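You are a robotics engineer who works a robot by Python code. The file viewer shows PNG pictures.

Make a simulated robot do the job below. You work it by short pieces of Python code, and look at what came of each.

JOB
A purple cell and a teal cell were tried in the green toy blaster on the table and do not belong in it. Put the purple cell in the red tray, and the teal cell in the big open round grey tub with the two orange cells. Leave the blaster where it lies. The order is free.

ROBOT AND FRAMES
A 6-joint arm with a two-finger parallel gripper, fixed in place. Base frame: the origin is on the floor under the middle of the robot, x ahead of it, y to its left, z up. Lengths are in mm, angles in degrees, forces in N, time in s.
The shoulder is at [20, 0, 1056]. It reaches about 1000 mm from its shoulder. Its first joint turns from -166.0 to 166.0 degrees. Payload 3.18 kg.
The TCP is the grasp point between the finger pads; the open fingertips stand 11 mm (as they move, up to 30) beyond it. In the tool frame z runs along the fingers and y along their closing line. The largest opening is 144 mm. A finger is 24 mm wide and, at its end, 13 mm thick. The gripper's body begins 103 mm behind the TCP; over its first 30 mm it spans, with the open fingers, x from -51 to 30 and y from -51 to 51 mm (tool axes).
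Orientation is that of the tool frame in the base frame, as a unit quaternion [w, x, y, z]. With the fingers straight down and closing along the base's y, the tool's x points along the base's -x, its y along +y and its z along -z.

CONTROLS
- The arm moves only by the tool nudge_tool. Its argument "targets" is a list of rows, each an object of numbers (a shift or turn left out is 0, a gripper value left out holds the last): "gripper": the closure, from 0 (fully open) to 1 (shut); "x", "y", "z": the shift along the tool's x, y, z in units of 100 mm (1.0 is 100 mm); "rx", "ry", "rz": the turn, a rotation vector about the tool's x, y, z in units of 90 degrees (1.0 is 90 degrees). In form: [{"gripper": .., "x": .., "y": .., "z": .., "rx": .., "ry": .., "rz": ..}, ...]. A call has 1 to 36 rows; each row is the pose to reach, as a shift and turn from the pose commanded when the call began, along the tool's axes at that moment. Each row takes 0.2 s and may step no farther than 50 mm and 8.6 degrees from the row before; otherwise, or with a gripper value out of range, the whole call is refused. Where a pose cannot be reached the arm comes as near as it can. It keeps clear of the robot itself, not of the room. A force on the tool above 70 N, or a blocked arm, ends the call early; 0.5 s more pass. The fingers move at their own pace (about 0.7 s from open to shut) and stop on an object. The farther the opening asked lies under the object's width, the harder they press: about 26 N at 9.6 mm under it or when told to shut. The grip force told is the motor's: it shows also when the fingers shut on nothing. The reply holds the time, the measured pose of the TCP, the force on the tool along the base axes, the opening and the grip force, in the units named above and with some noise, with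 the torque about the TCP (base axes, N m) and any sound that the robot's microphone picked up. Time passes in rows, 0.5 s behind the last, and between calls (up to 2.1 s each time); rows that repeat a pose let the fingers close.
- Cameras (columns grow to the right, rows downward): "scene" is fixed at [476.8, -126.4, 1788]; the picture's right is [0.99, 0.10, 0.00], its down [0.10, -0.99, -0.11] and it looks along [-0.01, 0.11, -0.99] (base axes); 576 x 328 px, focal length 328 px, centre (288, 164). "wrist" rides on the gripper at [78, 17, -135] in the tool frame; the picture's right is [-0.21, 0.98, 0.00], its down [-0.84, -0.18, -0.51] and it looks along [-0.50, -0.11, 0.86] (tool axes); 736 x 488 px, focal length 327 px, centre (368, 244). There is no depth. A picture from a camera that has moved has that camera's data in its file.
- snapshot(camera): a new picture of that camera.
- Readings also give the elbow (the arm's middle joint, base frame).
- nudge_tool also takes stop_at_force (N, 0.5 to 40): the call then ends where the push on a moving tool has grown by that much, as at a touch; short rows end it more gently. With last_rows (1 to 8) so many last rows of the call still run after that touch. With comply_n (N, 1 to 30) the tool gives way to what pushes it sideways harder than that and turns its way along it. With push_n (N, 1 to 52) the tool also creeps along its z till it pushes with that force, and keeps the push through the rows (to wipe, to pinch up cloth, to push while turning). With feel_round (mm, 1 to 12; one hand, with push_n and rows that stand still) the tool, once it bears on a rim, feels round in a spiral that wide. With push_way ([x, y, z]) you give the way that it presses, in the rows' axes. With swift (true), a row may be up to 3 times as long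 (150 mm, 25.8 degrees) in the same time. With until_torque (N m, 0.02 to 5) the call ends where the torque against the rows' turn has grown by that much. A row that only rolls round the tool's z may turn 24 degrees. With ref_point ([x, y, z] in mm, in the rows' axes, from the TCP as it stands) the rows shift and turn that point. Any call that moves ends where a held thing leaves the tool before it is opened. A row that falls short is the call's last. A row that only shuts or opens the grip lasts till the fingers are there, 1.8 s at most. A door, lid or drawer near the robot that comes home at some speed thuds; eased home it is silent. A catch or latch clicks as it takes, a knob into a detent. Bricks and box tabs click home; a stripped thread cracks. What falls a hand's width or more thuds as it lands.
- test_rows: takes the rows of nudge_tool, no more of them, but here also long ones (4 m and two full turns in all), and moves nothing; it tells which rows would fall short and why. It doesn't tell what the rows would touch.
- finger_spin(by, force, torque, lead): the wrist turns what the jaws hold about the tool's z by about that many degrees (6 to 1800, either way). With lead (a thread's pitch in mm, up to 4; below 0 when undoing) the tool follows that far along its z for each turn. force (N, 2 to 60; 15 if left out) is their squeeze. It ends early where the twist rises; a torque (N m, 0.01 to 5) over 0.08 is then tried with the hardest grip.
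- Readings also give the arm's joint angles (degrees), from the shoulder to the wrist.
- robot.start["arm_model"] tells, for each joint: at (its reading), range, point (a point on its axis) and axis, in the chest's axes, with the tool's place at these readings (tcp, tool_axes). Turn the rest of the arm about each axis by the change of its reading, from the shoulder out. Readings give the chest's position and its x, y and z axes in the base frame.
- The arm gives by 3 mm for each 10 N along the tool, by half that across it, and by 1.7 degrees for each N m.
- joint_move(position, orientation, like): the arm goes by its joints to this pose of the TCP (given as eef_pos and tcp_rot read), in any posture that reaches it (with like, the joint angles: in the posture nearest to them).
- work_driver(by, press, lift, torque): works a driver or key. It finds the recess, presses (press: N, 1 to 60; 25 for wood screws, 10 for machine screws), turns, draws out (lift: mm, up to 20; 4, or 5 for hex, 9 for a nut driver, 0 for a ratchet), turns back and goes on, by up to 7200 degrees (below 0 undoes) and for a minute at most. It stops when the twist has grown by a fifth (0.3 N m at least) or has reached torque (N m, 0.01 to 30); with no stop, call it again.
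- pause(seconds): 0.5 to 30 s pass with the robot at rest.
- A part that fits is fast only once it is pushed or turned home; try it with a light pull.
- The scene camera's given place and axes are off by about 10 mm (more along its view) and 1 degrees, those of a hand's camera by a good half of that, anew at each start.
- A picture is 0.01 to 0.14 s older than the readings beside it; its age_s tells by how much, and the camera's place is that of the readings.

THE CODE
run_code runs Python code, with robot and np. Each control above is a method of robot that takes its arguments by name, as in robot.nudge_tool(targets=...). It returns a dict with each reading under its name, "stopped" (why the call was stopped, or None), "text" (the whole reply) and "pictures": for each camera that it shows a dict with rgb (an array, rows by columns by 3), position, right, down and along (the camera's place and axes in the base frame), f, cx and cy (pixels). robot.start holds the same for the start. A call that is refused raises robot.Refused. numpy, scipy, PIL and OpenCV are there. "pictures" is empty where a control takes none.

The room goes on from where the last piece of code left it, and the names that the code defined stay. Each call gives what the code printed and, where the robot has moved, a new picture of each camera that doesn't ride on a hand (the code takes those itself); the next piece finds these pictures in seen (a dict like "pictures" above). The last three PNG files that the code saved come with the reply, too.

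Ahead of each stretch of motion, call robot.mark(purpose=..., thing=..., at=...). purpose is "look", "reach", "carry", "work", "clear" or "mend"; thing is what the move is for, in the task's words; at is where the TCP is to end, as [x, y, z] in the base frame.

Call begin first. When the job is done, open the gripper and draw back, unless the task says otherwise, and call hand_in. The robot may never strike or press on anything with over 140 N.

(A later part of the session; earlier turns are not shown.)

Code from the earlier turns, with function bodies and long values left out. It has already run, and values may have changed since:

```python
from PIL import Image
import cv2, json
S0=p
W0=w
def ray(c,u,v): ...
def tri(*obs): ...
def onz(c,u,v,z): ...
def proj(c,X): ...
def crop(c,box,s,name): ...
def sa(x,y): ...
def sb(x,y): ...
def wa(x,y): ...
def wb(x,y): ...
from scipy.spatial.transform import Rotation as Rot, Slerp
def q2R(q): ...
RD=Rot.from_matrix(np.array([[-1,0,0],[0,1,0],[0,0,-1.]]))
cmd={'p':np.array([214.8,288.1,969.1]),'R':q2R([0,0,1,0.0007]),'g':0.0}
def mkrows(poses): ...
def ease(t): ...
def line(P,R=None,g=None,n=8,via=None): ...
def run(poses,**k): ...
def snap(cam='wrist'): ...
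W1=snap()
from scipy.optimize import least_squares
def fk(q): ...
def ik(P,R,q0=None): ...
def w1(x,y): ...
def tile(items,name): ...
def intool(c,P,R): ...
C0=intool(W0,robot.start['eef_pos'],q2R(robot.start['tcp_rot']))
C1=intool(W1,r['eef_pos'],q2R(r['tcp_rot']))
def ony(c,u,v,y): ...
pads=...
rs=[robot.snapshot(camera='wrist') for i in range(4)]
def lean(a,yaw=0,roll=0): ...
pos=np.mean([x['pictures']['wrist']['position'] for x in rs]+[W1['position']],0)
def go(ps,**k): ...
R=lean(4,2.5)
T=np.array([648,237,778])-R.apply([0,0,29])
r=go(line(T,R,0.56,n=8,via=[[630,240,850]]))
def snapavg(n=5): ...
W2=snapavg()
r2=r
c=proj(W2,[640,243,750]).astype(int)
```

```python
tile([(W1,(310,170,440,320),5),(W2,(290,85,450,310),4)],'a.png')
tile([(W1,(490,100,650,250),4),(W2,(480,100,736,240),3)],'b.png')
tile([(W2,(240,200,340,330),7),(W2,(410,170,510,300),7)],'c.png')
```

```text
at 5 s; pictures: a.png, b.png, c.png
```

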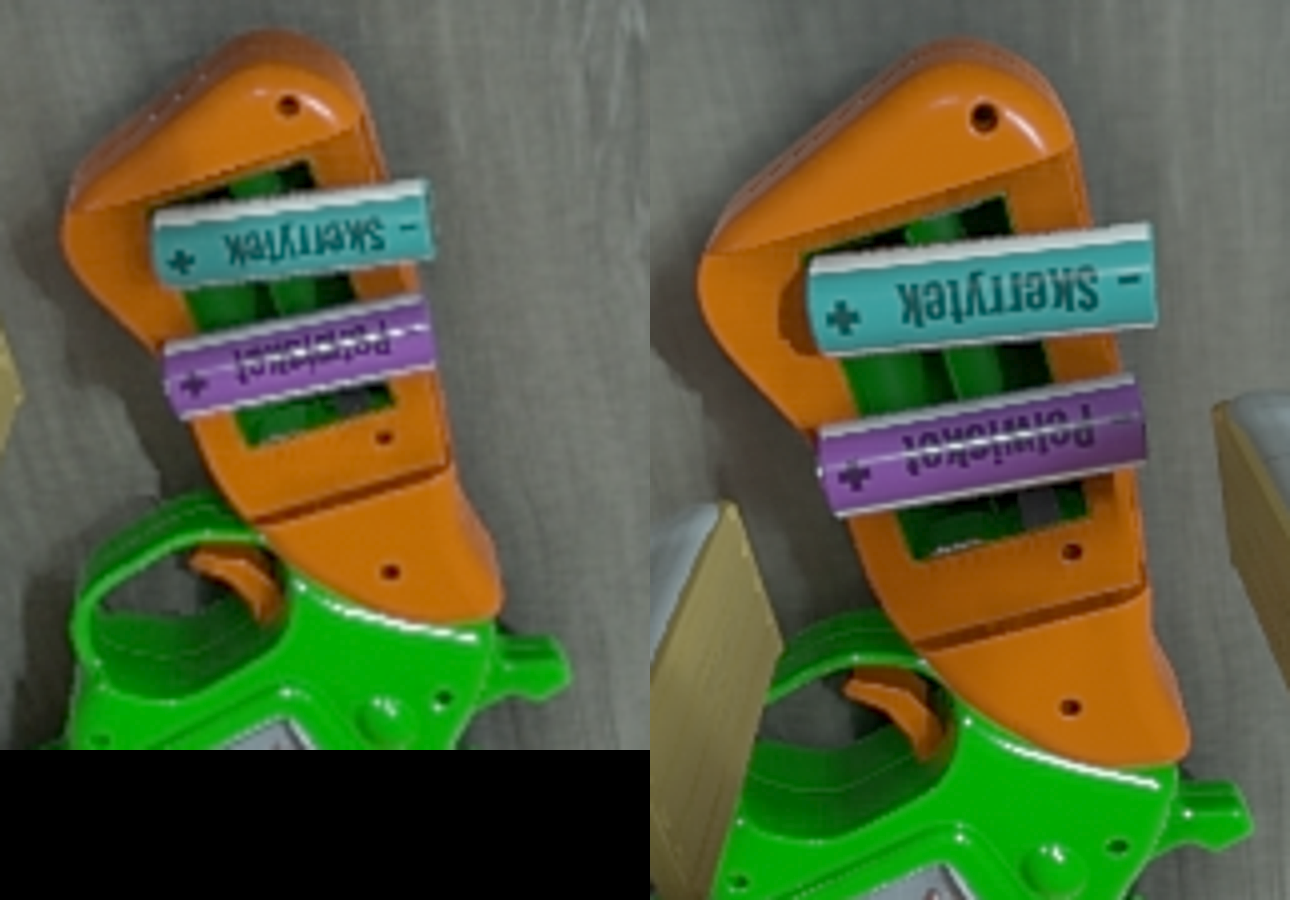

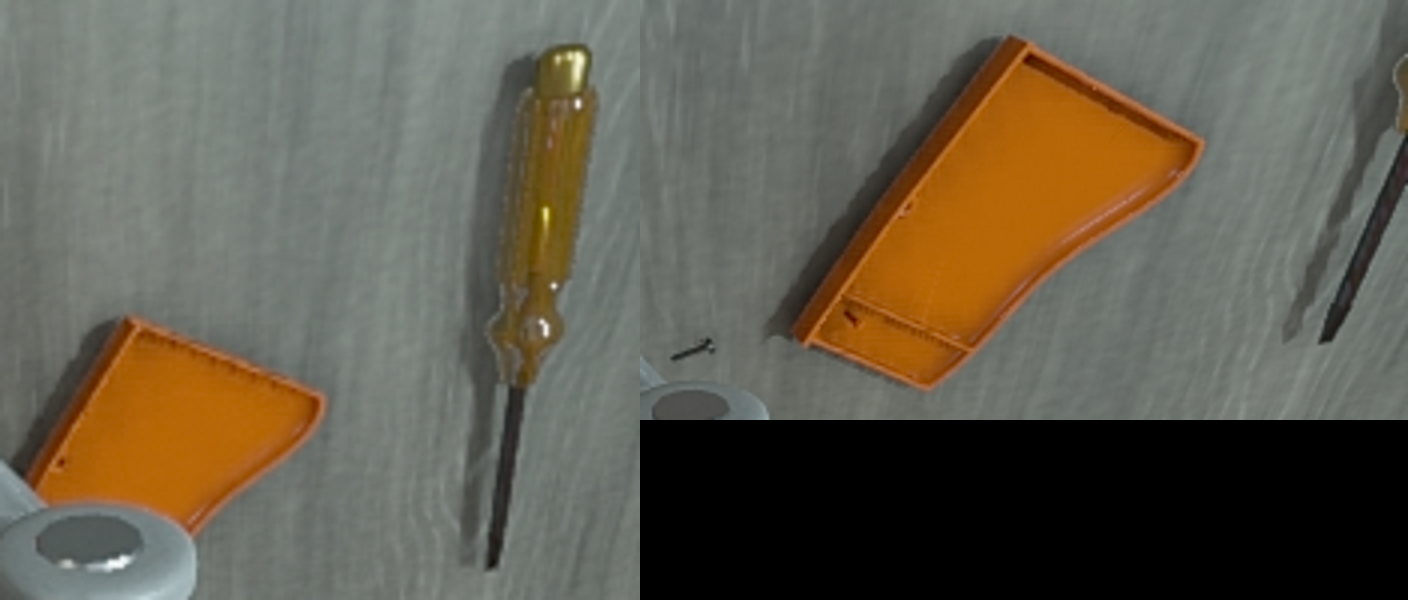

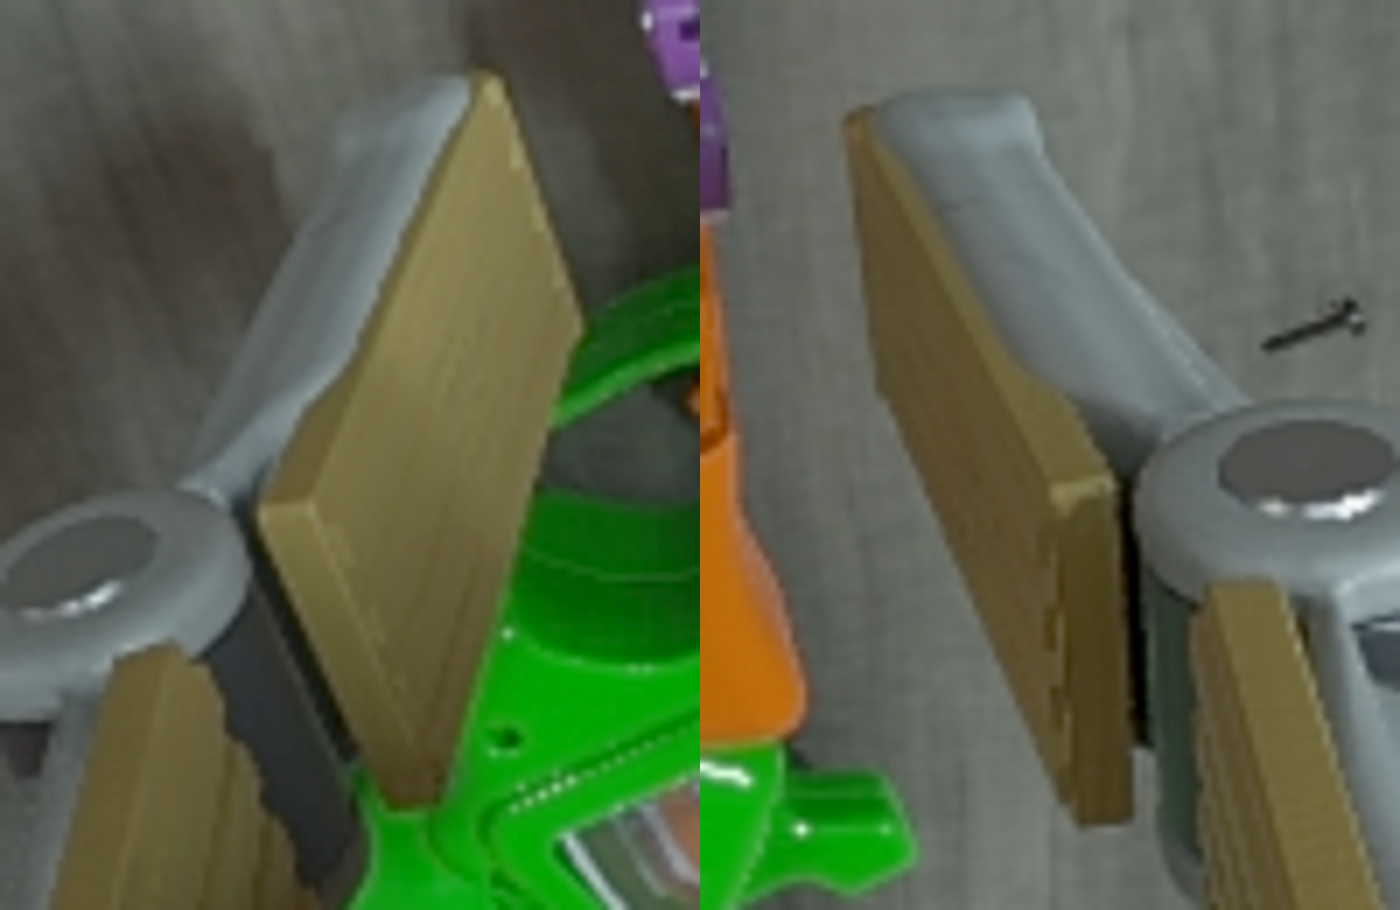

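```python
def A0(x,y): return (0,315+x/6,300+y/6)
def A1(x,y): return (1,301+x/9,171+y/9)
def A2(x,y): return (2,297+x/8,117+y/8)
def B1(x,y): return (1,310+x/5,170+y/5)
def B2(x,y): return (2,290+(x-650)/4,85+y/4)
def D1(x,y): return (1,490+x/4,100+y/4)
def D2(x,y): return (2,480+(x-640)/3,100+y/3)
F={'teal+':[A0(403,531),A1(407,463),A2(330,380)],'teal-':[A0(546,524),A1(816,403),A2(903,303)],'purple+':[A0(408,595),A1(429,686),A2(352,695)],
'recess hole':[A1(773,777),A2(788,848)],'bayNE':[A1(797,722),A2(828,778)],'baySE':[A1(527,800),A2(474,870)],'bayNW':[A1(640,277),A2(657,128)],'baySW':[A1(343,365),A2(243,250)],
'hole1':[A0(474,451),B1(289,105),B2(984,117)],'hole2':[A0(529,668),B1(391,572),B2(1070,707)],'hole3':[B1(443,698),B2(1118,846)],'hole4':[B1(100,741),B2(738,881)],
'lidA':[A0(968,366),D1(133,318),D2(1027,42)],'lidB':[A0(1130,415),D1(326,396),D2(1205,141)],'tip':[A0(1285,527),D1(492,570),D2(1325,342)],'screw':[A0(778,536),D2(695,351)]}
pads[64.5]=([(240+x/7,200+y/7) for x,y in [(495,72),(586,330),(312,505),(438,806)]],[(410+(x-700)/7,170+y/7) for x,y in [(843,117),(877,395),(1050,488),(1078,826)]])
# silhouettes: (cam,u,v) on side edges, and end-face centres
SIL={'teal':[A2(275,257),A2(940,189),A2(310,458),A2(955,399),A1(370,369),A1(845,313),A1(395,514),A1(860,458)],
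'purple':[A2(290,599),A2(908,490),A2(325,780),A2(935,669),A1(382,612),A1(838,521),A1(412,748),A1(865,652)]}
END={'teal':[[A2(290,358),A1(378,442)],[A2(953,293),A1(858,385)]],'purple':[[A2(302,690),A1(392,680)],[A2(925,579),A1(853,586)]]}
WS=[W0,W1,W2]
Mc=np.c_[C0['right'],C0['down'],C0['along']];Rc=Rot.from_matrix(Mc)
C2=intool(W2,r2['eef_pos'],q2R(r2['tcp_rot']));pc=np.mean([C0['position'],C1['position'],C2['position']],0);print(pc)
def adj(c,x,e=np.zeros(6)):
    R=Rot.from_matrix(np.c_[c['right'],c['down'],c['along']]);M=(R*Rot.from_rotvec(x[3:6]+e[3:],degrees=True)).as_matrix()
    o=dict(c);o.update(position=c['position']+R.apply(x[:3]+e[:3]),right=M[:,0],down=M[:,1],along=M[:,2]);return o
CT=dict(C0);CT['position']=pc
names=list(F)
def res(x):
    cams=[adj(WS[i],x,x[6+6*i:12+6*i]) for i in range(3)];o=list(x[:3]/5)+list(x[3:6]/.6)
    for i in range(3):o+=list(x[6+6*i:9+6*i]/.4)+list(x[9+6*i:12+6*i]/.1)
    k=24
    for n in names:
        for i,u,v in F[n]:o+=list((proj(cams[i],x[k:k+3])-[u,v])/.4)
        k+=3
    ct=adj(CT,x)
    for j,(wd,(L,Rr)) in enumerate(pads.items()):
        for sx,a,b in zip((12,-12),L,Rr):
            o+=list((proj(ct,[sx,-wd/2,x[k+j]])-a)/.7)+list((proj(ct,[sx,wd/2,x[k+j]])-b)/.7)
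    o.append((x[k]-11)/.7);k+=3
    for n in SIL:
        a,b,rad=x[k:k+3],x[k+3:k+6],x[k+6];k+=7;ax=(b-a)/np.linalg.norm(b-a)
        for i,u,v in SIL[n]:
            p0,d=ray(cams[i],u,v);nn=np.cross(d,ax);nn/=np.linalg.norm(nn);o.append((abs(nn@(a-p0))-rad)/.25)
        for P,E in zip((a,b),END[n]):
            for i,u,v in E:o+=list((proj(cams[i],P)-[u,v])/.7)
    return np.array(o)
x0=np.r_[np.zeros(24),np.concatenate([tri(*[(WS[i],u,v) for i,u,v in F[n]])[0] for n in names]),11,28,29,626,220,746,626,270,753,7,650,216,750,648,267,754,7]
s=least_squares(res,x0);X=s.x;print(s.cost,len(s.fun)-len(X))
with np.printoptions(precision=2):print(X[:24].reshape(4,6))
k=24
for n in names:print(n,X[k:k+3]);k+=3
print('tips',X[k:k+3]);k+=3
CELL={}
for n in SIL:
    a,b,rad=X[k:k+3],X[k+3:k+6],X[k+6];k+=7;d=b-a;CELL[n]=(a,b)
    print(n,a,b,'mid',(a+b)/2,'dia',2*rad,'len',np.linalg.norm(d),'yaw',np.degrees(np.arctan2(-d[0],d[1])),'tilt',np.degrees(np.arcsin(d[2]/np.linalg.norm(d))))
```

```text
[  77.5   17.  -136. ]
24.323160651785987 72
[[-1.96 -3.64  3.53 -0.74 -0.51  0.12]
 [ 0.01  0.01 -0.05  0.    0.01  0.02]
 [-0.15  0.02  0.15  0.04 -0.08  0.01]
 [ 0.15 -0.02 -0.1  -0.07  0.06 -0.03]]
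teal+ [625.8 219.3 753.4]
teal- [625.9 259.9 757.1]
purple+ [648.5 216.1 758. ]
recess hole [678.7 246.7 740.2]
bayNE [671.2 250.7 742.2]
baySE [676.  219.6 740.5]
bayNW [615.2 244.9 743.9]
baySW [619.6 213.3 741. ]
hole1 [603.8 243.5 746.7]
hole2 [705.8 242.4 748.6]
hole3 [743.6 247.2 746.8]
hole4 [743.9 169.7 742.6]
lidA [635.1 386.7 719.5]
lidB [664.7 431.7 719.1]
tip [722.9 476.8 722.1]
screw [700.2 323.8 719.1]
tips [10.9 27.9 28.4]
teal [626.5 215.6 745.9] [628.7 264.  749.6] mid [627.6 239.8 747.7] dia 14.545868582938079 len 48.58799604101961 yaw -2.6223743911742603 tilt 4.324388235382671
purple [647.7 212.4 757.3] [648.7 259.7 753.7] mid [648.2 236.1 755.5] dia 13.679510741801122 len 47.44455049607179 yaw -1.1658317669092335 tilt -4.322602083277776
at 5 s; pictures: none, as the robot has not moved
```

```python
def projN(c,Xs):
    d=np.asarray(Xs,float)-c['position'];z=d@c['along']
    return np.stack([c['cx']+c['f']*(d@c['right'])/z,c['cy']+c['f']*(d@c['down'])/z],-1)
def ortho(c,z,x0,x1,y0,y1,st):
    xs=np.arange(x0,x1,st);ys=np.arange(y0,y1,st);G=np.stack(np.broadcast_arrays(xs[:,None],ys[None,:],z),-1)
    uv=(projN(c,G)-.5).astype(np.float32);return cv2.remap(c['rgb'],uv[...,0],uv[...,1],cv2.INTER_CUBIC)
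cams=[adj(WS[i],X,X[6+6*i:12+6*i]) for i in range(3)]
O=[ortho(c,714,440,860,-60,560,1.) for c in cams]
Image.fromarray(np.vstack([np.hstack(O[:2]),np.hstack([O[2],ortho(S0,714,440,860,-60,560,1.)])])).save('a.png')
tile([(W0,(365,370,425,415),20)],'b.png')
```

```text
at 5 s; pictures: a.png, b.png
```

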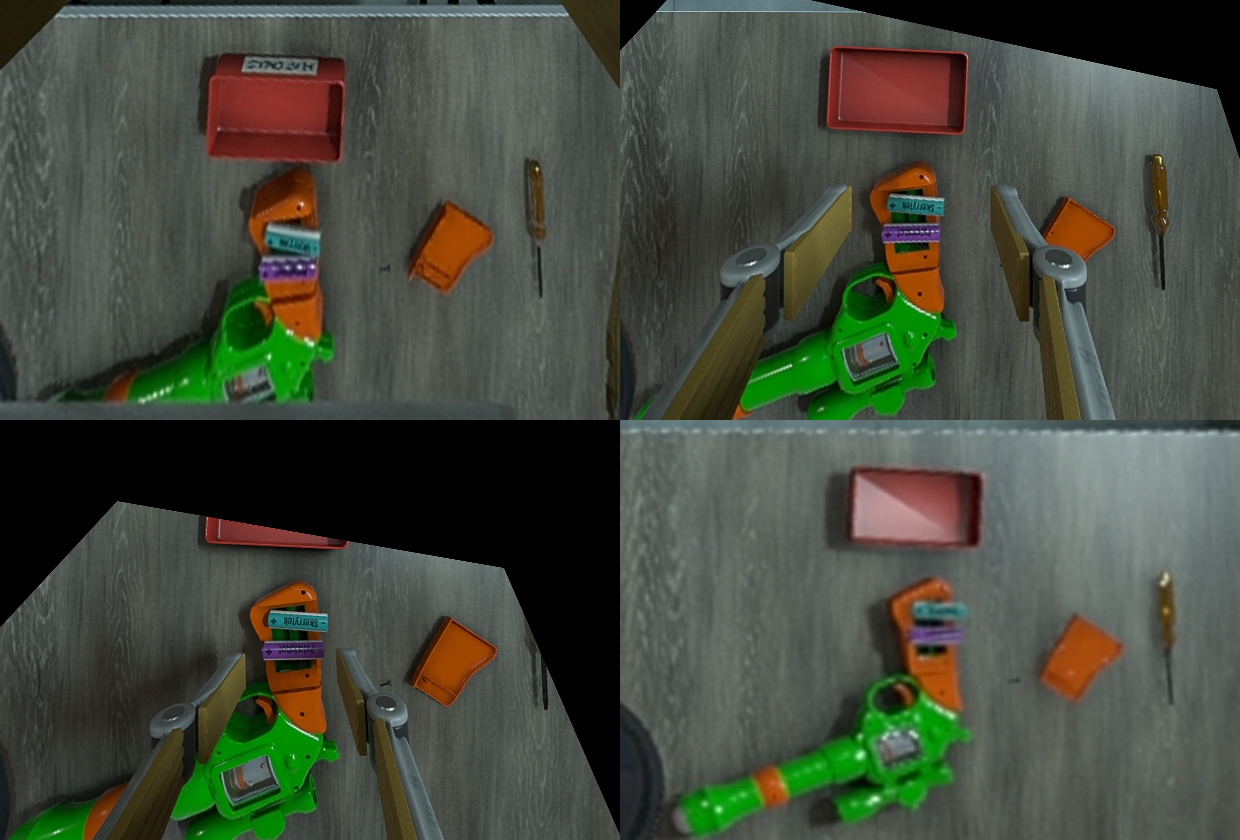

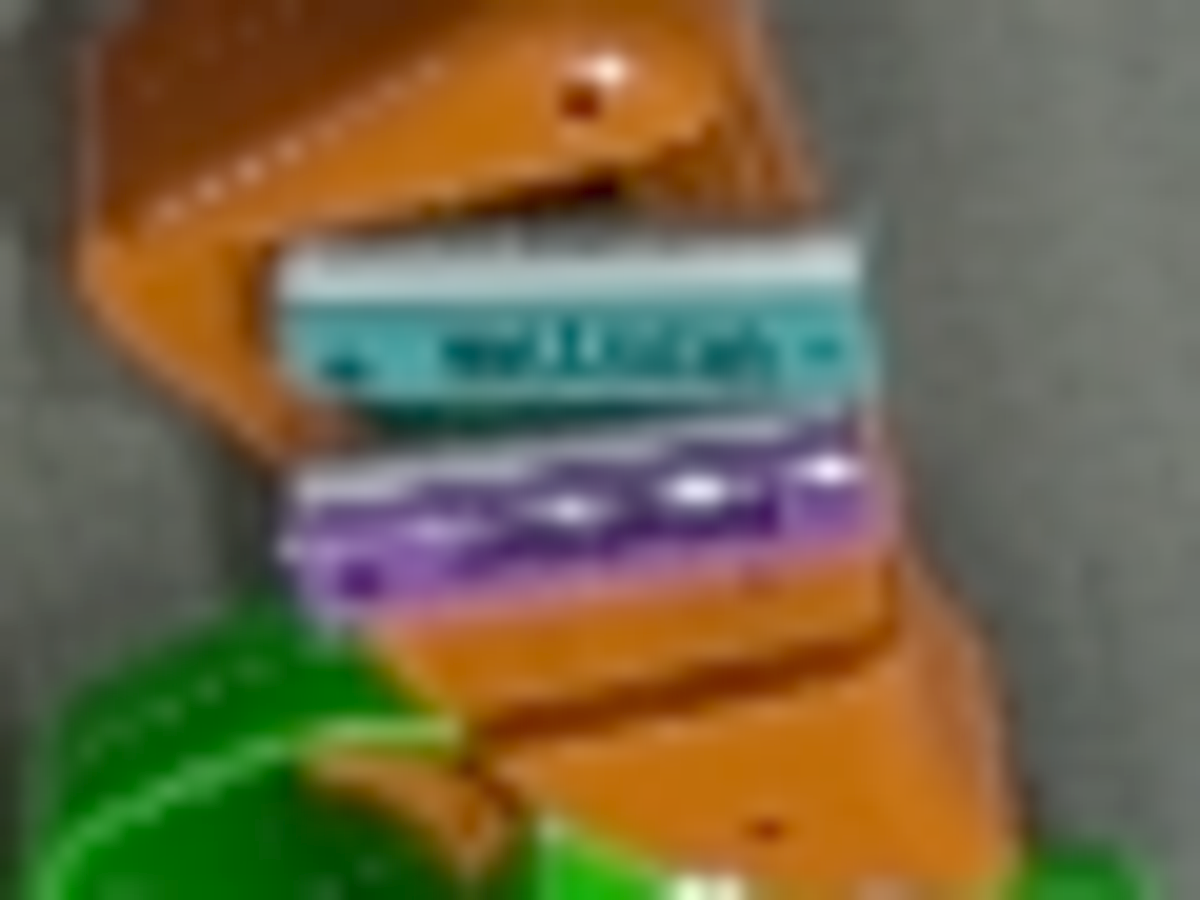

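```python
def hp(o):
    g=cv2.cvtColor(o,cv2.COLOR_RGB2GRAY).astype(np.float32);return cv2.GaussianBlur(g,(0,0),1.1)-cv2.GaussianBlur(g,(0,0),5)
H=[hp(o) for o in O]
def ok(i,a,b,h=22):
    pch=O[i][a-h:a+h,b-h:b+h].astype(int);return (pch.max(2)-pch.min(2)).max()<28 and pch.min()>25 and np.abs(H[i][a-h:a+h,b-h:b+h]).max()<24
def match(i,j,a,b,h=16,m=7):
    t=H[i][a-h:a+h+1,b-h:b+h+1];im=H[j][a-h-m:a+h+m+1,b-h-m:b+h+m+1];cc=cv2.matchTemplate(im,t,cv2.TM_CCOEFF_NORMED)
    y,x=np.unravel_index(cc.argmax(),cc.shape)
    if cc.max()<.78 or min(x,y)==0 or max(x,y)==2*m:return None
    sub=lambda l,c,r_:(l-r_)/(2*(l-2*c+r_))
    return y-m+sub(*cc[y-1:y+2,x]),x-m+sub(*cc[y,x-1:x+2])
TM=[]
for i,j in((0,1),(0,2),(1,2)):
    n=0
    for a in range(40,395,24):
        for b in range(25,595,24):
            if ok(i,a,b) and ok(j,a,b):
                d=match(i,j,a,b)
                if d: TM.append((i,proj(cams[i],[440+a,-60+b,714]),j,proj(cams[j],[440+a+d[0],-60+b+d[1],714])));n+=1
    print(i,j,n)
def E0(x,y): return (0,365+x/20,370+y/20)
F['teal+'][0]=E0(345,369);F['teal-'][0]=E0(822,350);F['purple+'][0]=E0(360,580);F['hole1'][0]=E0(580,101);F['hole2'][0]=E0(765,830);F['recess hole'].append(E0(765,578))
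SIL['teal']=SIL['teal'][:8]+[E0(310,243),E0(850,218),E0(400,402),E0(850,395)]
SIL['purple']=SIL['purple'][:8]+[E0(320,470),E0(760,412),E0(350,622),E0(870,540)]
END['teal'][0]=END['teal'][0][:2]+[E0(297,325)];END['teal'][1]=END['teal'][1][:2]+[E0(870,306)]
END['purple'][0]=END['purple'][0][:2]+[E0(308,548)];END['purple'][1]=END['purple'][1][:2]+[E0(872,470)]
def res2(x):
    cs=[adj(WS[i],x,x[6+6*i:12+6*i]) for i in range(3)]
    o=[(proj(cs[i],onz(cs[j],*v,x[-1]))-u)/.5 for i,u,j,v in TM]
    return np.r_[res(x[:-1]),np.concatenate(o)]
s=least_squares(res2,np.r_[X[:len(x0)],714],loss='soft_l1',max_nfev=40);X=s.x;print(s.cost,len(s.fun)-len(X),'table',X[-1])
sd=np.sqrt(np.diag(np.linalg.inv(s.jac.T@s.jac)))
with np.printoptions(precision=2):print(X[:24].reshape(4,6))
k=24
for n in names:print(n,X[k:k+3],sd[k:k+3]);k+=3
print('tips',X[k:k+3]);k+=3
for n in SIL:
    a,b,rad=X[k:k+3],X[k+3:k+6],X[k+6];d=b-a;CELL[n]=(a,b)
    print(n,a,b,sd[k:k+6],'mid',(a+b)/2,'dia',2*rad,'len',np.linalg.norm(d),'yaw',np.degrees(np.arctan2(-d[0],d[1])),'tilt',np.degrees(np.arcsin(d[2]/np.linalg.norm(d))));k+=7
cams=[adj(WS[i],X,X[6+6*i:12+6*i]) for i in range(3)]
for a,b in [((558,135),(394,31)),((587,328),(404,138)),((143,380),(256,163)),((80,195),(223,64))]:
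    print('tray',tri((cams[0],*A0(*a)[1:]),(cams[1],*b)))
```

```text
0 1 109
0 2 67
1 2 38
44.83306313030129 517 table 716.2415951104433
[[-2.29 -3.05  3.55 -0.53 -0.41  0.17]
 [-0.08  0.14 -0.21  0.    0.02  0.12]
 [-0.25 -0.05  1.05  0.02 -0.06 -0.01]
 [ 0.43 -0.07 -0.21 -0.02  0.02 -0.02]]
teal+ [626.3 219.3 751.4] [0.7 0.6 1.4]
teal- [626.1 260.1 756. ] [0.7 0.5 1.4]
purple+ [649.6 215.9 755.3] [0.9 0.6 1.5]
recess hole [677.7 247.  741.2] [1.1 0.6 1.7]
bayNE [671.1 251.  741.5] [3.6 0.6 5.9]
baySE [677.8 219.4 736.6] [ 7.3  1.9 11.8]
bayNW [614.7 245.2 744.4] [1.1 0.5 3.2]
baySW [619.2 213.7 741.2] [1.4 0.9 3.8]
hole1 [604.  243.7 745.1] [0.6 0.5 1.4]
hole2 [706.7 242.6 746.7] [1.4 0.6 1.8]
hole3 [741.9 247.4 747.7] [5.9 0.7 6.1]
hole4 [738.3 172.1 747.4] [8.5 3.5 9. ]
lidA [635.  387.4 718.8] [1.6 2.2 3.4]
lidB [664.1 431.7 719.7] [0.9 1.  1.4]
tip [722.1 476.5 722.7] [1.1 1.1 1.3]
screw [700.6 324.5 717.8] [1.2 0.8 1.7]
tips [10.9 28.  28.6]
teal [625.6 216.1 747.3] [627.9 264.2 750.9] [0.7 0.6 1.4 0.6 0.6 1.1] mid [626.7 240.1 749.1] dia 14.16492019871749 len 48.26474118369271 yaw -2.681609729207524 tilt 4.250005293312154
purple [650.3 211.6 751.7] [649.9 260.1 750.9] [0.8 0.7 1.3 1.1 0.6 1.9] mid [650.1 235.8 751.3] dia 13.507660736513072 len 48.56483138967691 yaw 0.4945403388370841 tilt -1.0267286196812757
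tray (array([494.2, 285.8, 741.1]), [np.float64(0.67205665463891), np.float64(0.6720566546388678)])
tray (array([567.7, 281.8, 739.7]), [np.float64(0.06382189451388584), np.float64(0.06382189451386583)])
tray (array([560.7, 158.7, 741.5]), [np.float64(0.9525383355405997), np.float64(0.9525383355407131)])
tray (array([487.6, 162.8, 742.2]), [np.float64(0.044251823844948246), np.float64(0.04425182384497643)])
at 5 s; pictures: none, as the robot has not moved
```

```python
R=lean(4,1.2);T=np.array([651.5,235.6,744.8])-R.apply([0,0,29.4])
robot.mark(purpose='reach',thing='purple cell',at=T.round(1).tolist())
r=go(line(T,R,n=6),stop_at_force=6);print(T,r['stopped'])
W3=snapavg(3);c3=adj(W3,X)
crop(W3,(280,130,480,290),6,'a.png')
for n in ('purple','teal'):print(n,[(proj(c3,P)-[280,130])*6 for P in CELL[n]])
```

```text
time: 7.2
eef_pos: [649.9, 234.9, 773.3]
tcp_rot: [0.037, -0.009, 0.999, -0.002]
ft_force: [-0.9, -0.2, -0.2]
torque: [-0.01, -0.02, 0.01]
width: 64.5
grip_force: 0.0
joint angles: [-21.2, 61.3, 0.0, 65.8, -2.3, 49.1, 21.5]
elbow: [358.5, 129.0, 1212.9]
joints allow a turn about the tool's z of: [150.0, -190.0]
chest position: [-0.2, 0.1, 1055.8]
chest axes: [[1.0, 0.0, 0.0], [0.0, 1.0, 0.0], [0.0, 0.0, 1.0]]
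[649.4 235.6 774.1] None
purple [array([301.8, 594. ]), array([845.4, 490.1])]
teal [array([282.1, 311.3]), array([867.5, 245.2])]
at 7 s; pictures: scene, a.png
```

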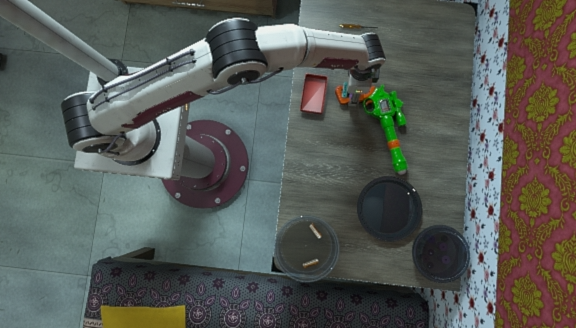

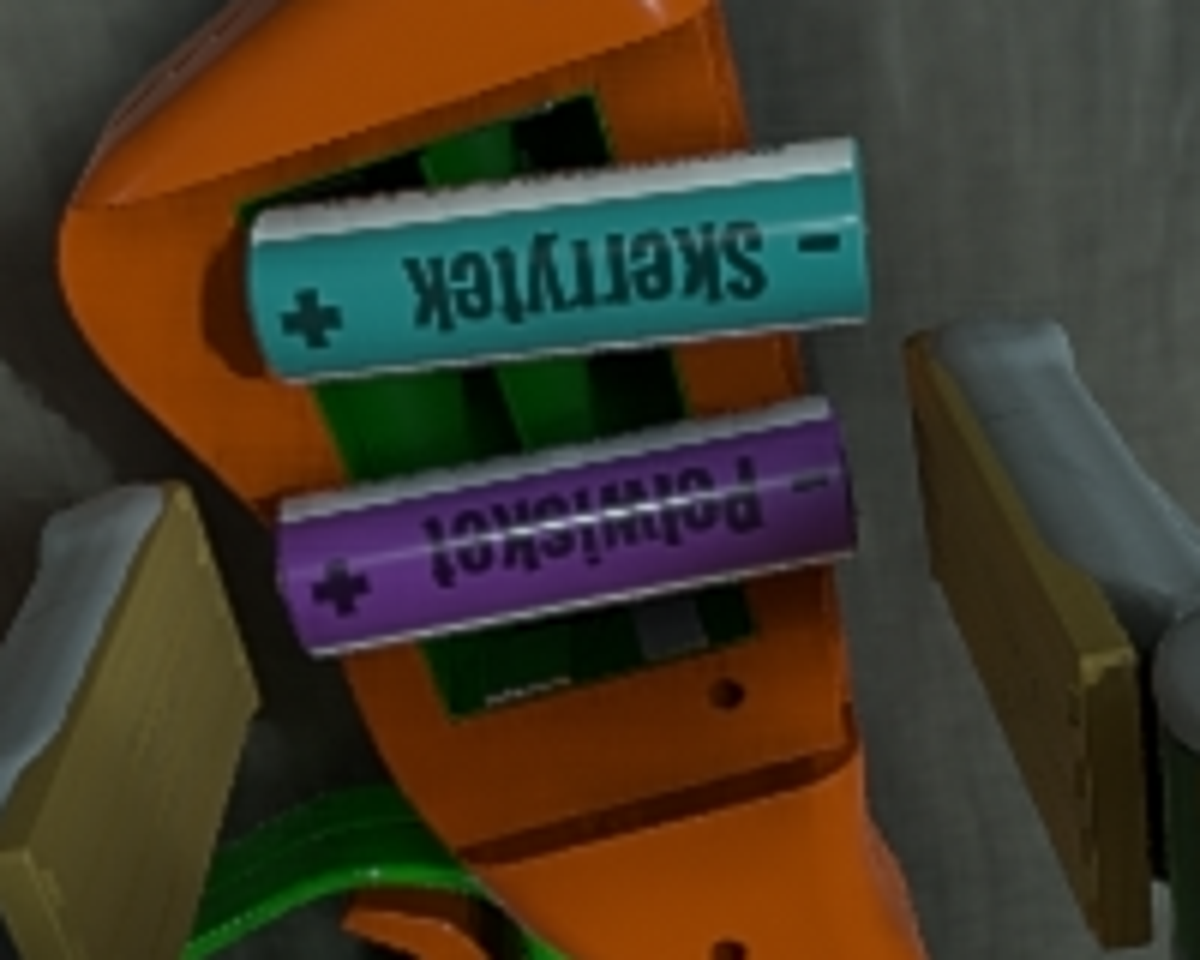

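```python
r=run([(cmd['p'],cmd['R'],g) for g in (0.61,0.65,0.69,0.70)])
W4=snapavg(2);crop(W4,(280,130,480,290),6,'a.png')
```

```text
time: 8.7
eef_pos: [649.9, 235.4, 774.4]
tcp_rot: [0.037, -0.01, 0.999, -0.004]
ft_force: [-0.4, -0.7, 2.7]
mean force: [-0.23, -0.2, 0.97]
torque: [-0.07, 0.04, 0.02]
width: 50.5
grip_force: 16.9
joint angles: [-21.2, 61.2, 0.0, 65.7, -2.5, 49.4, 21.7]
elbow: [358.5, 129.0, 1212.9]
joints allow a turn about the tool's z of: [150.0, -190.0]
chest position: [-0.2, 0.1, 1055.8]
chest axes: [[1.0, 0.0, 0.0], [0.0, 1.0, 0.0], [0.0, 0.0, 1.0]]
at 9 s; pictures: scene, a.png
```

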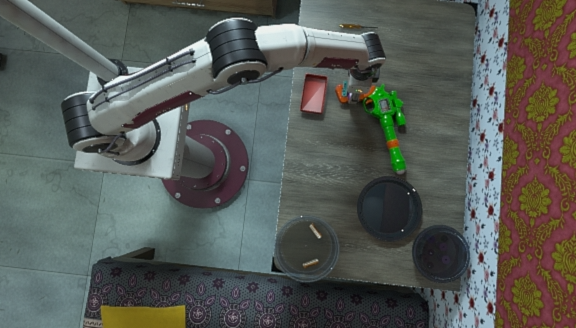

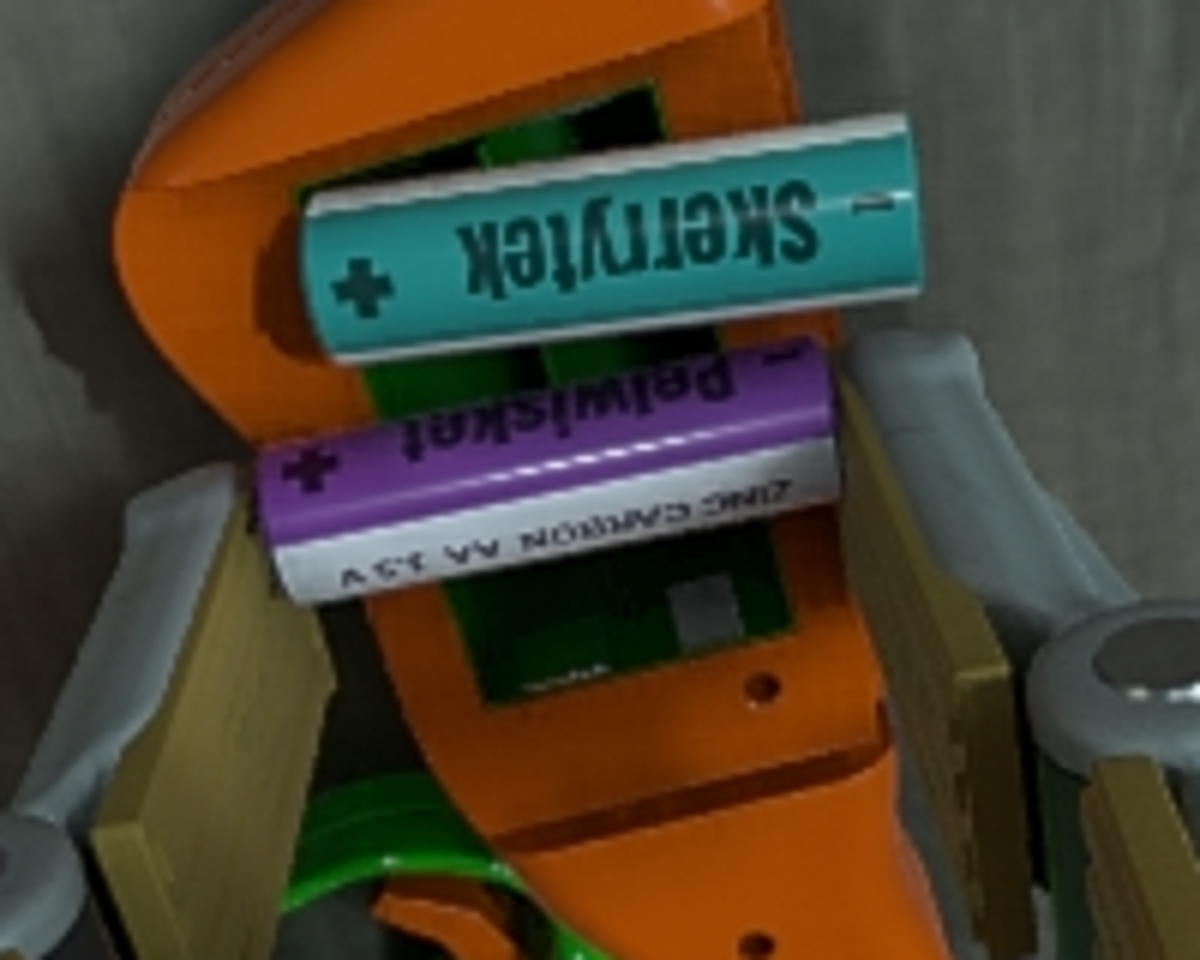

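```python
ct=adj(CT,X)
def G(x,y):return (280+x/6,130+y/6)
o,d1=ray(ct,*G(283,528));_,d2=ray(ct,*G(830,420))
t=np.linalg.lstsq(np.c_[-d1,d2],np.array([0,48.8,0]),rcond=None)[0];print('purple in tool',o+d1*t[0],o+d2*t[1])
o,d1=ray(ct,*G(300,580));_,d2=ray(ct,*G(842,474))
t=np.linalg.lstsq(np.c_[-d1,d2],np.array([0,48.8,0]),rcond=None)[0];print('purple before',o+d1*t[0],o+d2*t[1])
c4=adj(W4,X)
for n,a,b in [('bayNW',(597,92),(655,82)),('baySW',(238,207),(295,190)),('bayNE',(757,640),(795,632)),('baySE',(450,720),(484,708)),('hole',(727,693),(763,689))]:
    print(n,onz(c3,*G(*a),742),onz(c4,*G(*b),742))
Image.fromarray(np.vstack([W3['rgb'],W4['rgb']])).save('a.png')
tile([(W4,(295,185,355,255),10),(W4,(395,165,455,235),10)],'b.png')
```

```text
purple in tool [  7.5 -24.   24.5] [ 7.6 24.8 24.5]
purple before [  2.6 -23.7  23.6] [ 2.7 25.1 23.7]
bayNW [614.4 244.9 742. ] [614.7 249.2 742. ]
baySW [618.  213.9 742. ] [617.7 218.5 742. ]
bayNE [669.9 250.7 742. ] [669.7 253.8 742. ]
baySE [673.4 219.6 742. ] [672.5 222.7 742. ]
hole [675.6 247.  742. ] [675.8 249.9 742. ]
at 9 s; pictures: a.png, b.png
```

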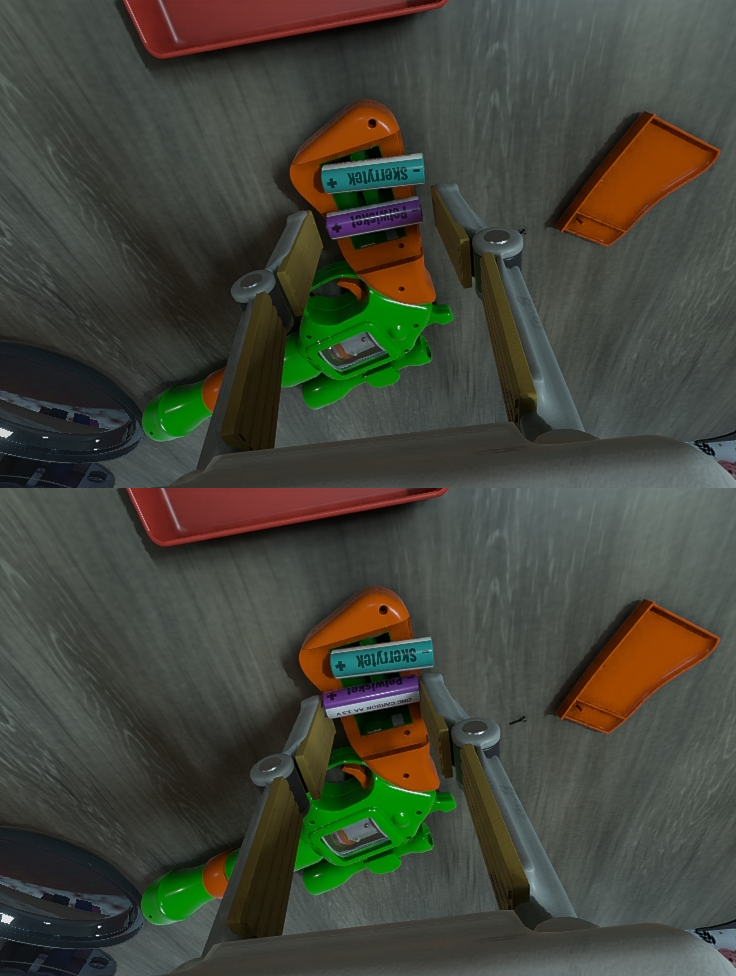

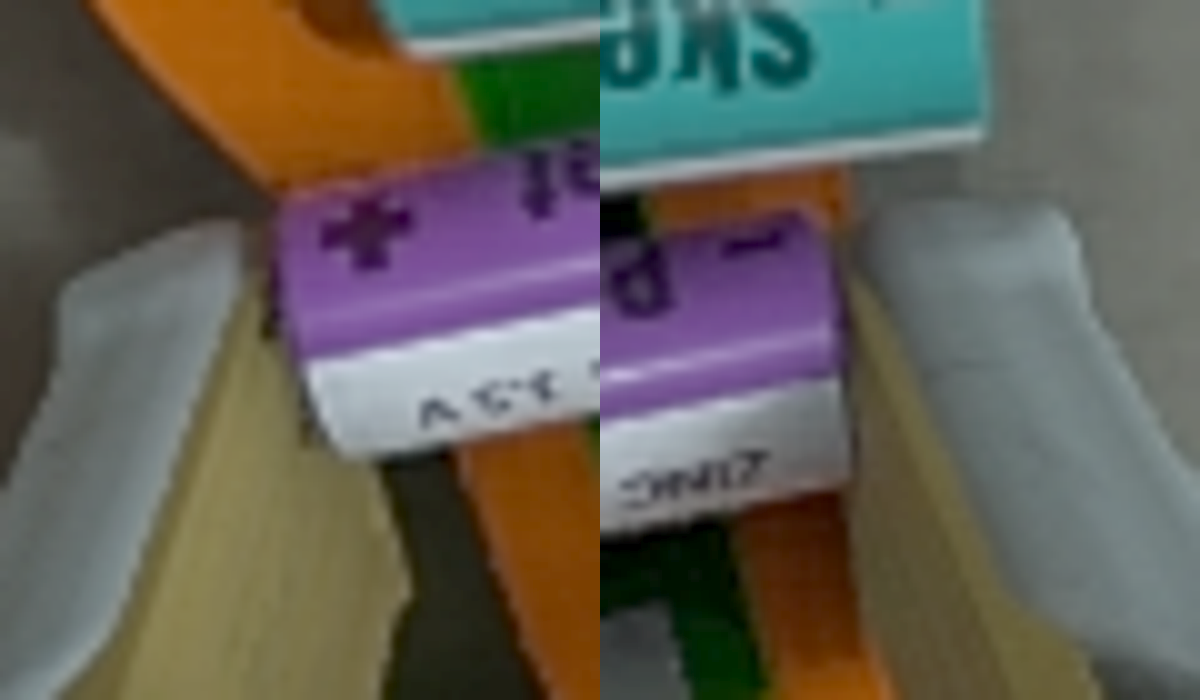

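```python
R=lean(3,-2.5);T=np.array([532,222.3,756.])
robot.mark(purpose='carry',thing='purple cell',at=[532,222.3,750])
ps=line(T,R,n=15,via=[[650,235.6,805],[645,235,850],[530,222.3,835],[532,222.3,795]])
print(np.array([q[0] for q in ps]))
r=go(ps)
W5=snapavg(3);c5=adj(W5,X);Image.fromarray(W5['rgb']).resize((1472,976),Image.BICUBIC).save('a.png')
```

```text
[[649.5 235.6 775.8]
 [649.4 235.5 781. ]
 [648.4 235.4 789.6]
 [644.8 235.  800.6]
 [636.2 234.1 812. ]
 [621.  232.4 820.9]
 [600.2 230.  824.8]
 [577.5 227.5 822.3]
 [557.4 225.2 813.8]
 [543.2 223.6 801.3]
 [535.6 222.7 787.3]
 [532.7 222.4 774.5]
 [532.1 222.3 764.4]
 [532.  222.3 758.1]
 [532.  222.3 756. ]]
time: 12.0
eef_pos: [532.5, 221.2, 756.1]
tcp_rot: [0.03, 0.023, 0.999, -0.004]
ft_force: [0.6, 0.4, -0.2]
torque: [-0.02, 0.03, -0.01]
width: 50.5
grip_force: 17.1
joint angles: [-24.2, 50.1, 0.0, 96.2, -3.7, 30.9, 30.1]
elbow: [319.8, 132.8, 1278.9]
joints allow a turn about the tool's z of: [140.0, -200.0]
chest position: [-0.2, 0.1, 1055.8]
chest axes: [[1.0, 0.0, 0.0], [0.0, 1.0, 0.0], [0.0, 0.0, 1.0]]
at 12 s; pictures: scene, a.png
```

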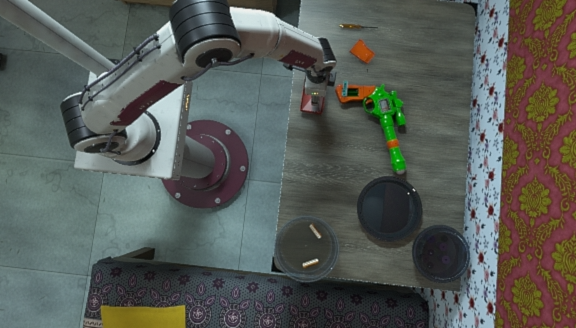

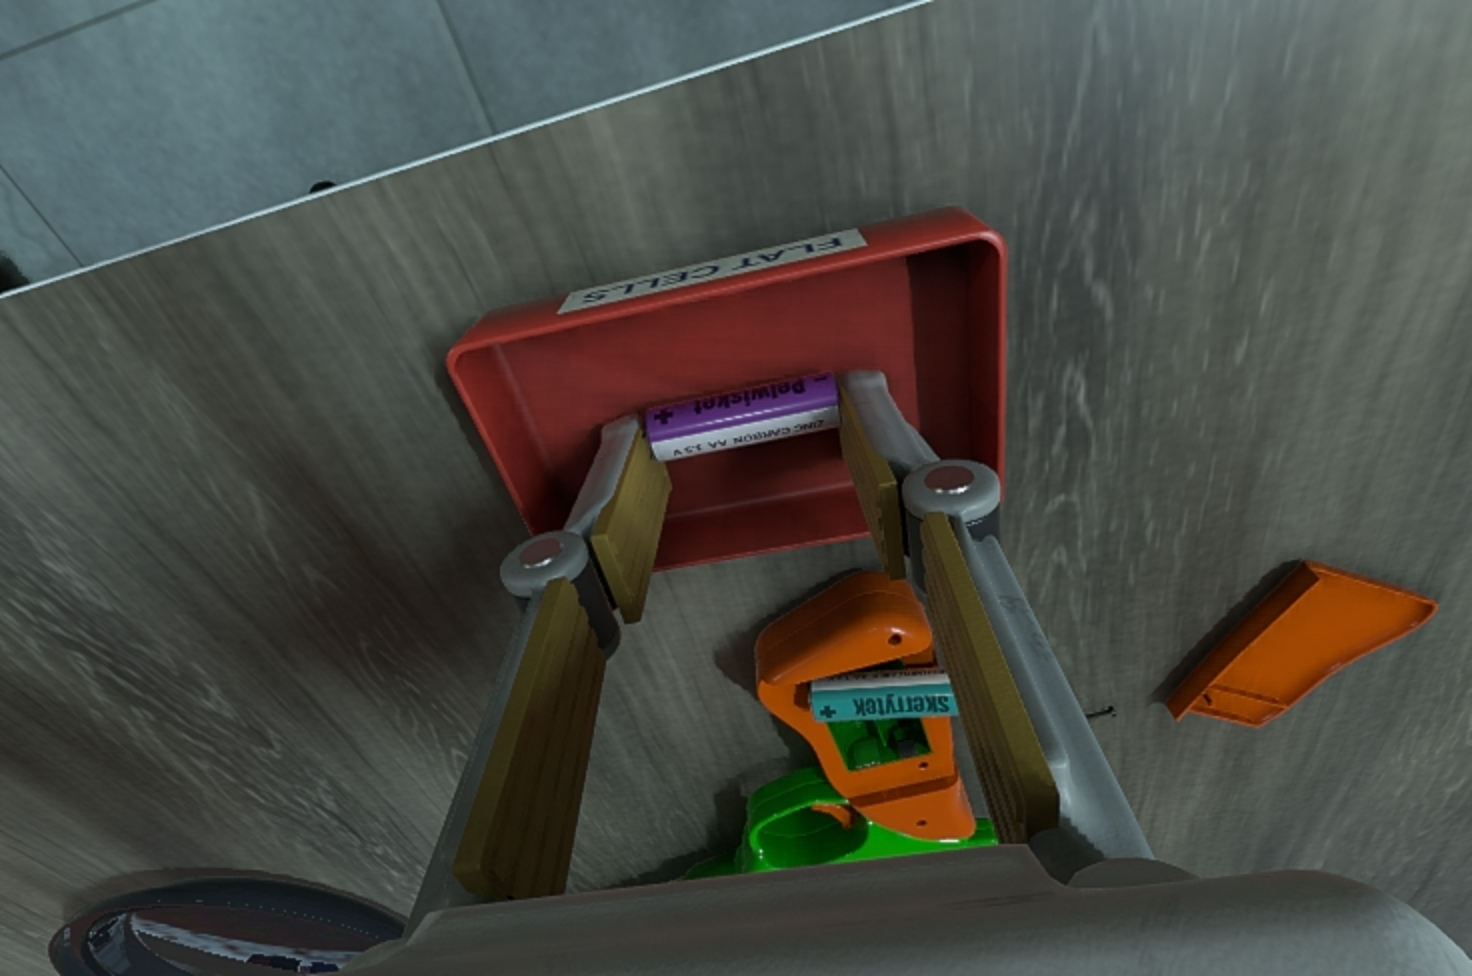

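```python
P=cmd['p'].copy()
r=go([(P-[0,0,d],cmd['R'],cmd['g']) for d in (2,3.8,5.3,6.6,7.8,9,10)],stop_at_force=2.5);print(r['stopped'])
W6=snapavg(3);c6=adj(W6,X)
tile([(W6,(360,280,510,440),7)],'a.png')
tile([(W6,(280,130,480,290),5)],'b.png')
```

```text
time: 13.0
eef_pos: [533.3, 221.9, 755.1]
tcp_rot: [0.03, 0.023, 0.999, -0.004]
ft_force: [0.1, 0.1, 0.4]
torque: [0.01, -0.01, -0.01]
width: 50.5
grip_force: 17.2
joint angles: [-24.2, 50.2, 0.0, 96.2, -3.7, 30.8, 30.1]
elbow: [319.8, 132.8, 1278.9]
joints allow a turn about the tool's z of: [140.0, -200.0]
chest position: [-0.2, 0.1, 1055.8]
chest axes: [[1.0, 0.0, 0.0], [0.0, 1.0, 0.0], [0.0, 0.0, 1.0]]
stopped in row 3: the force on the tool changed by as much as was asked; the commanded pose now lies on the row's line, as far along as the tool got
stopped in row 3: the force on the tool changed by as much as was asked; the commanded pose now lies on the row's line, as far along as the tool got
at 13 s; pictures: scene, a.png, b.png
```

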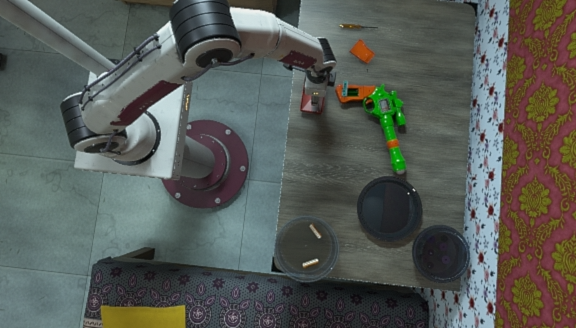

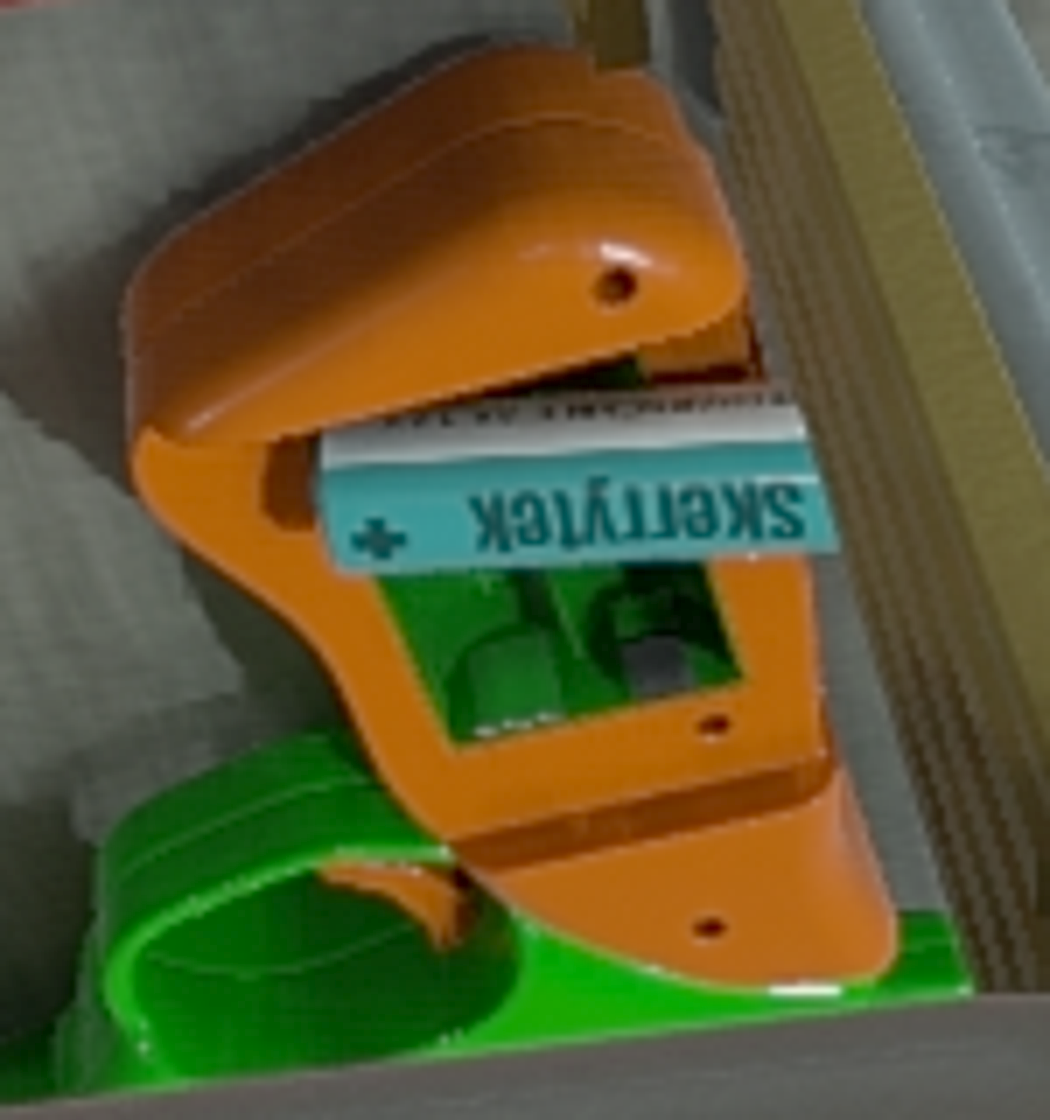

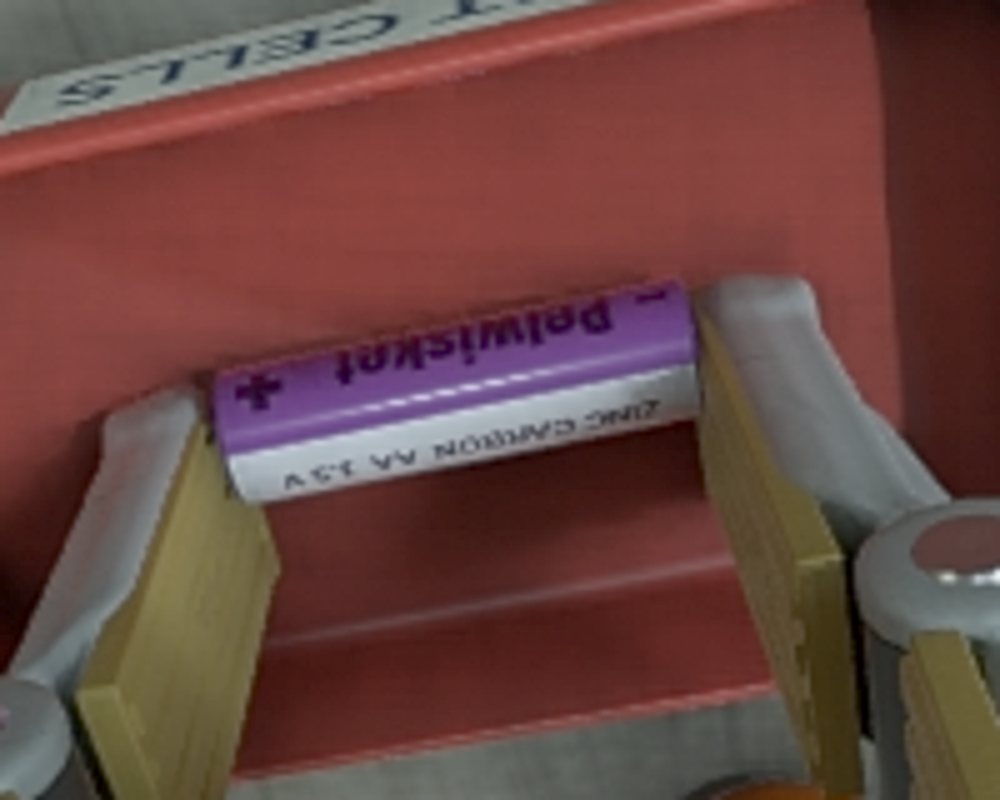

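```python
def sweep(ca,cb,box,zs,st=.5):
    out=[]
    for z in zs:
        a=hp(ortho(ca,z,*box,st))[8:-8,8:-8];b=hp(ortho(cb,z,*box,st))[8:-8,2:-2]
        cc=cv2.matchTemplate(b,a,cv2.TM_CCOEFF_NORMED);out.append(cc.max())
    i=int(np.argmax(out));return zs[i],round(float(out[i]),2)
for box in [(570,620,300,380),(580,640,310,350),(560,600,60,110),(600,660,20,80)]:
    print(box,sweep(c4,c6,box,np.arange(705,730,.25)),sweep(c3,c5,box,np.arange(705,730,.25)),sweep(cams[2],c6,box,np.arange(705,730,.25)))
tile([(W6,(200,90,530,310),4)],'a.png')
tile([(W1,(210,20,420,175),6)],'b.png')
tile([(W5,(280,130,480,290),5)],'c.png')
print(W5['position'],W6['position'])
```

```text
(570, 620, 300, 380) (np.float64(718.25), 0.28) (np.float64(718.0), 0.29) (np.float64(716.5), 0.56)
(580, 640, 310, 350) (np.float64(718.0), 0.98) (np.float64(718.0), 0.97) (np.float64(716.75), 0.96)
(560, 600, 60, 110) (np.float64(718.5), 0.95) (np.float64(718.75), 0.97) (np.float64(716.75), 0.98)
(600, 660, 20, 80) (np.float64(719.25), 0.95) (np.float64(718.75), 0.96) (np.float64(717.0), 0.95)
[450.1 243.7 884.8] [449.3 244.4 885.1]
at 13 s; pictures: a.png, b.png, c.png
```

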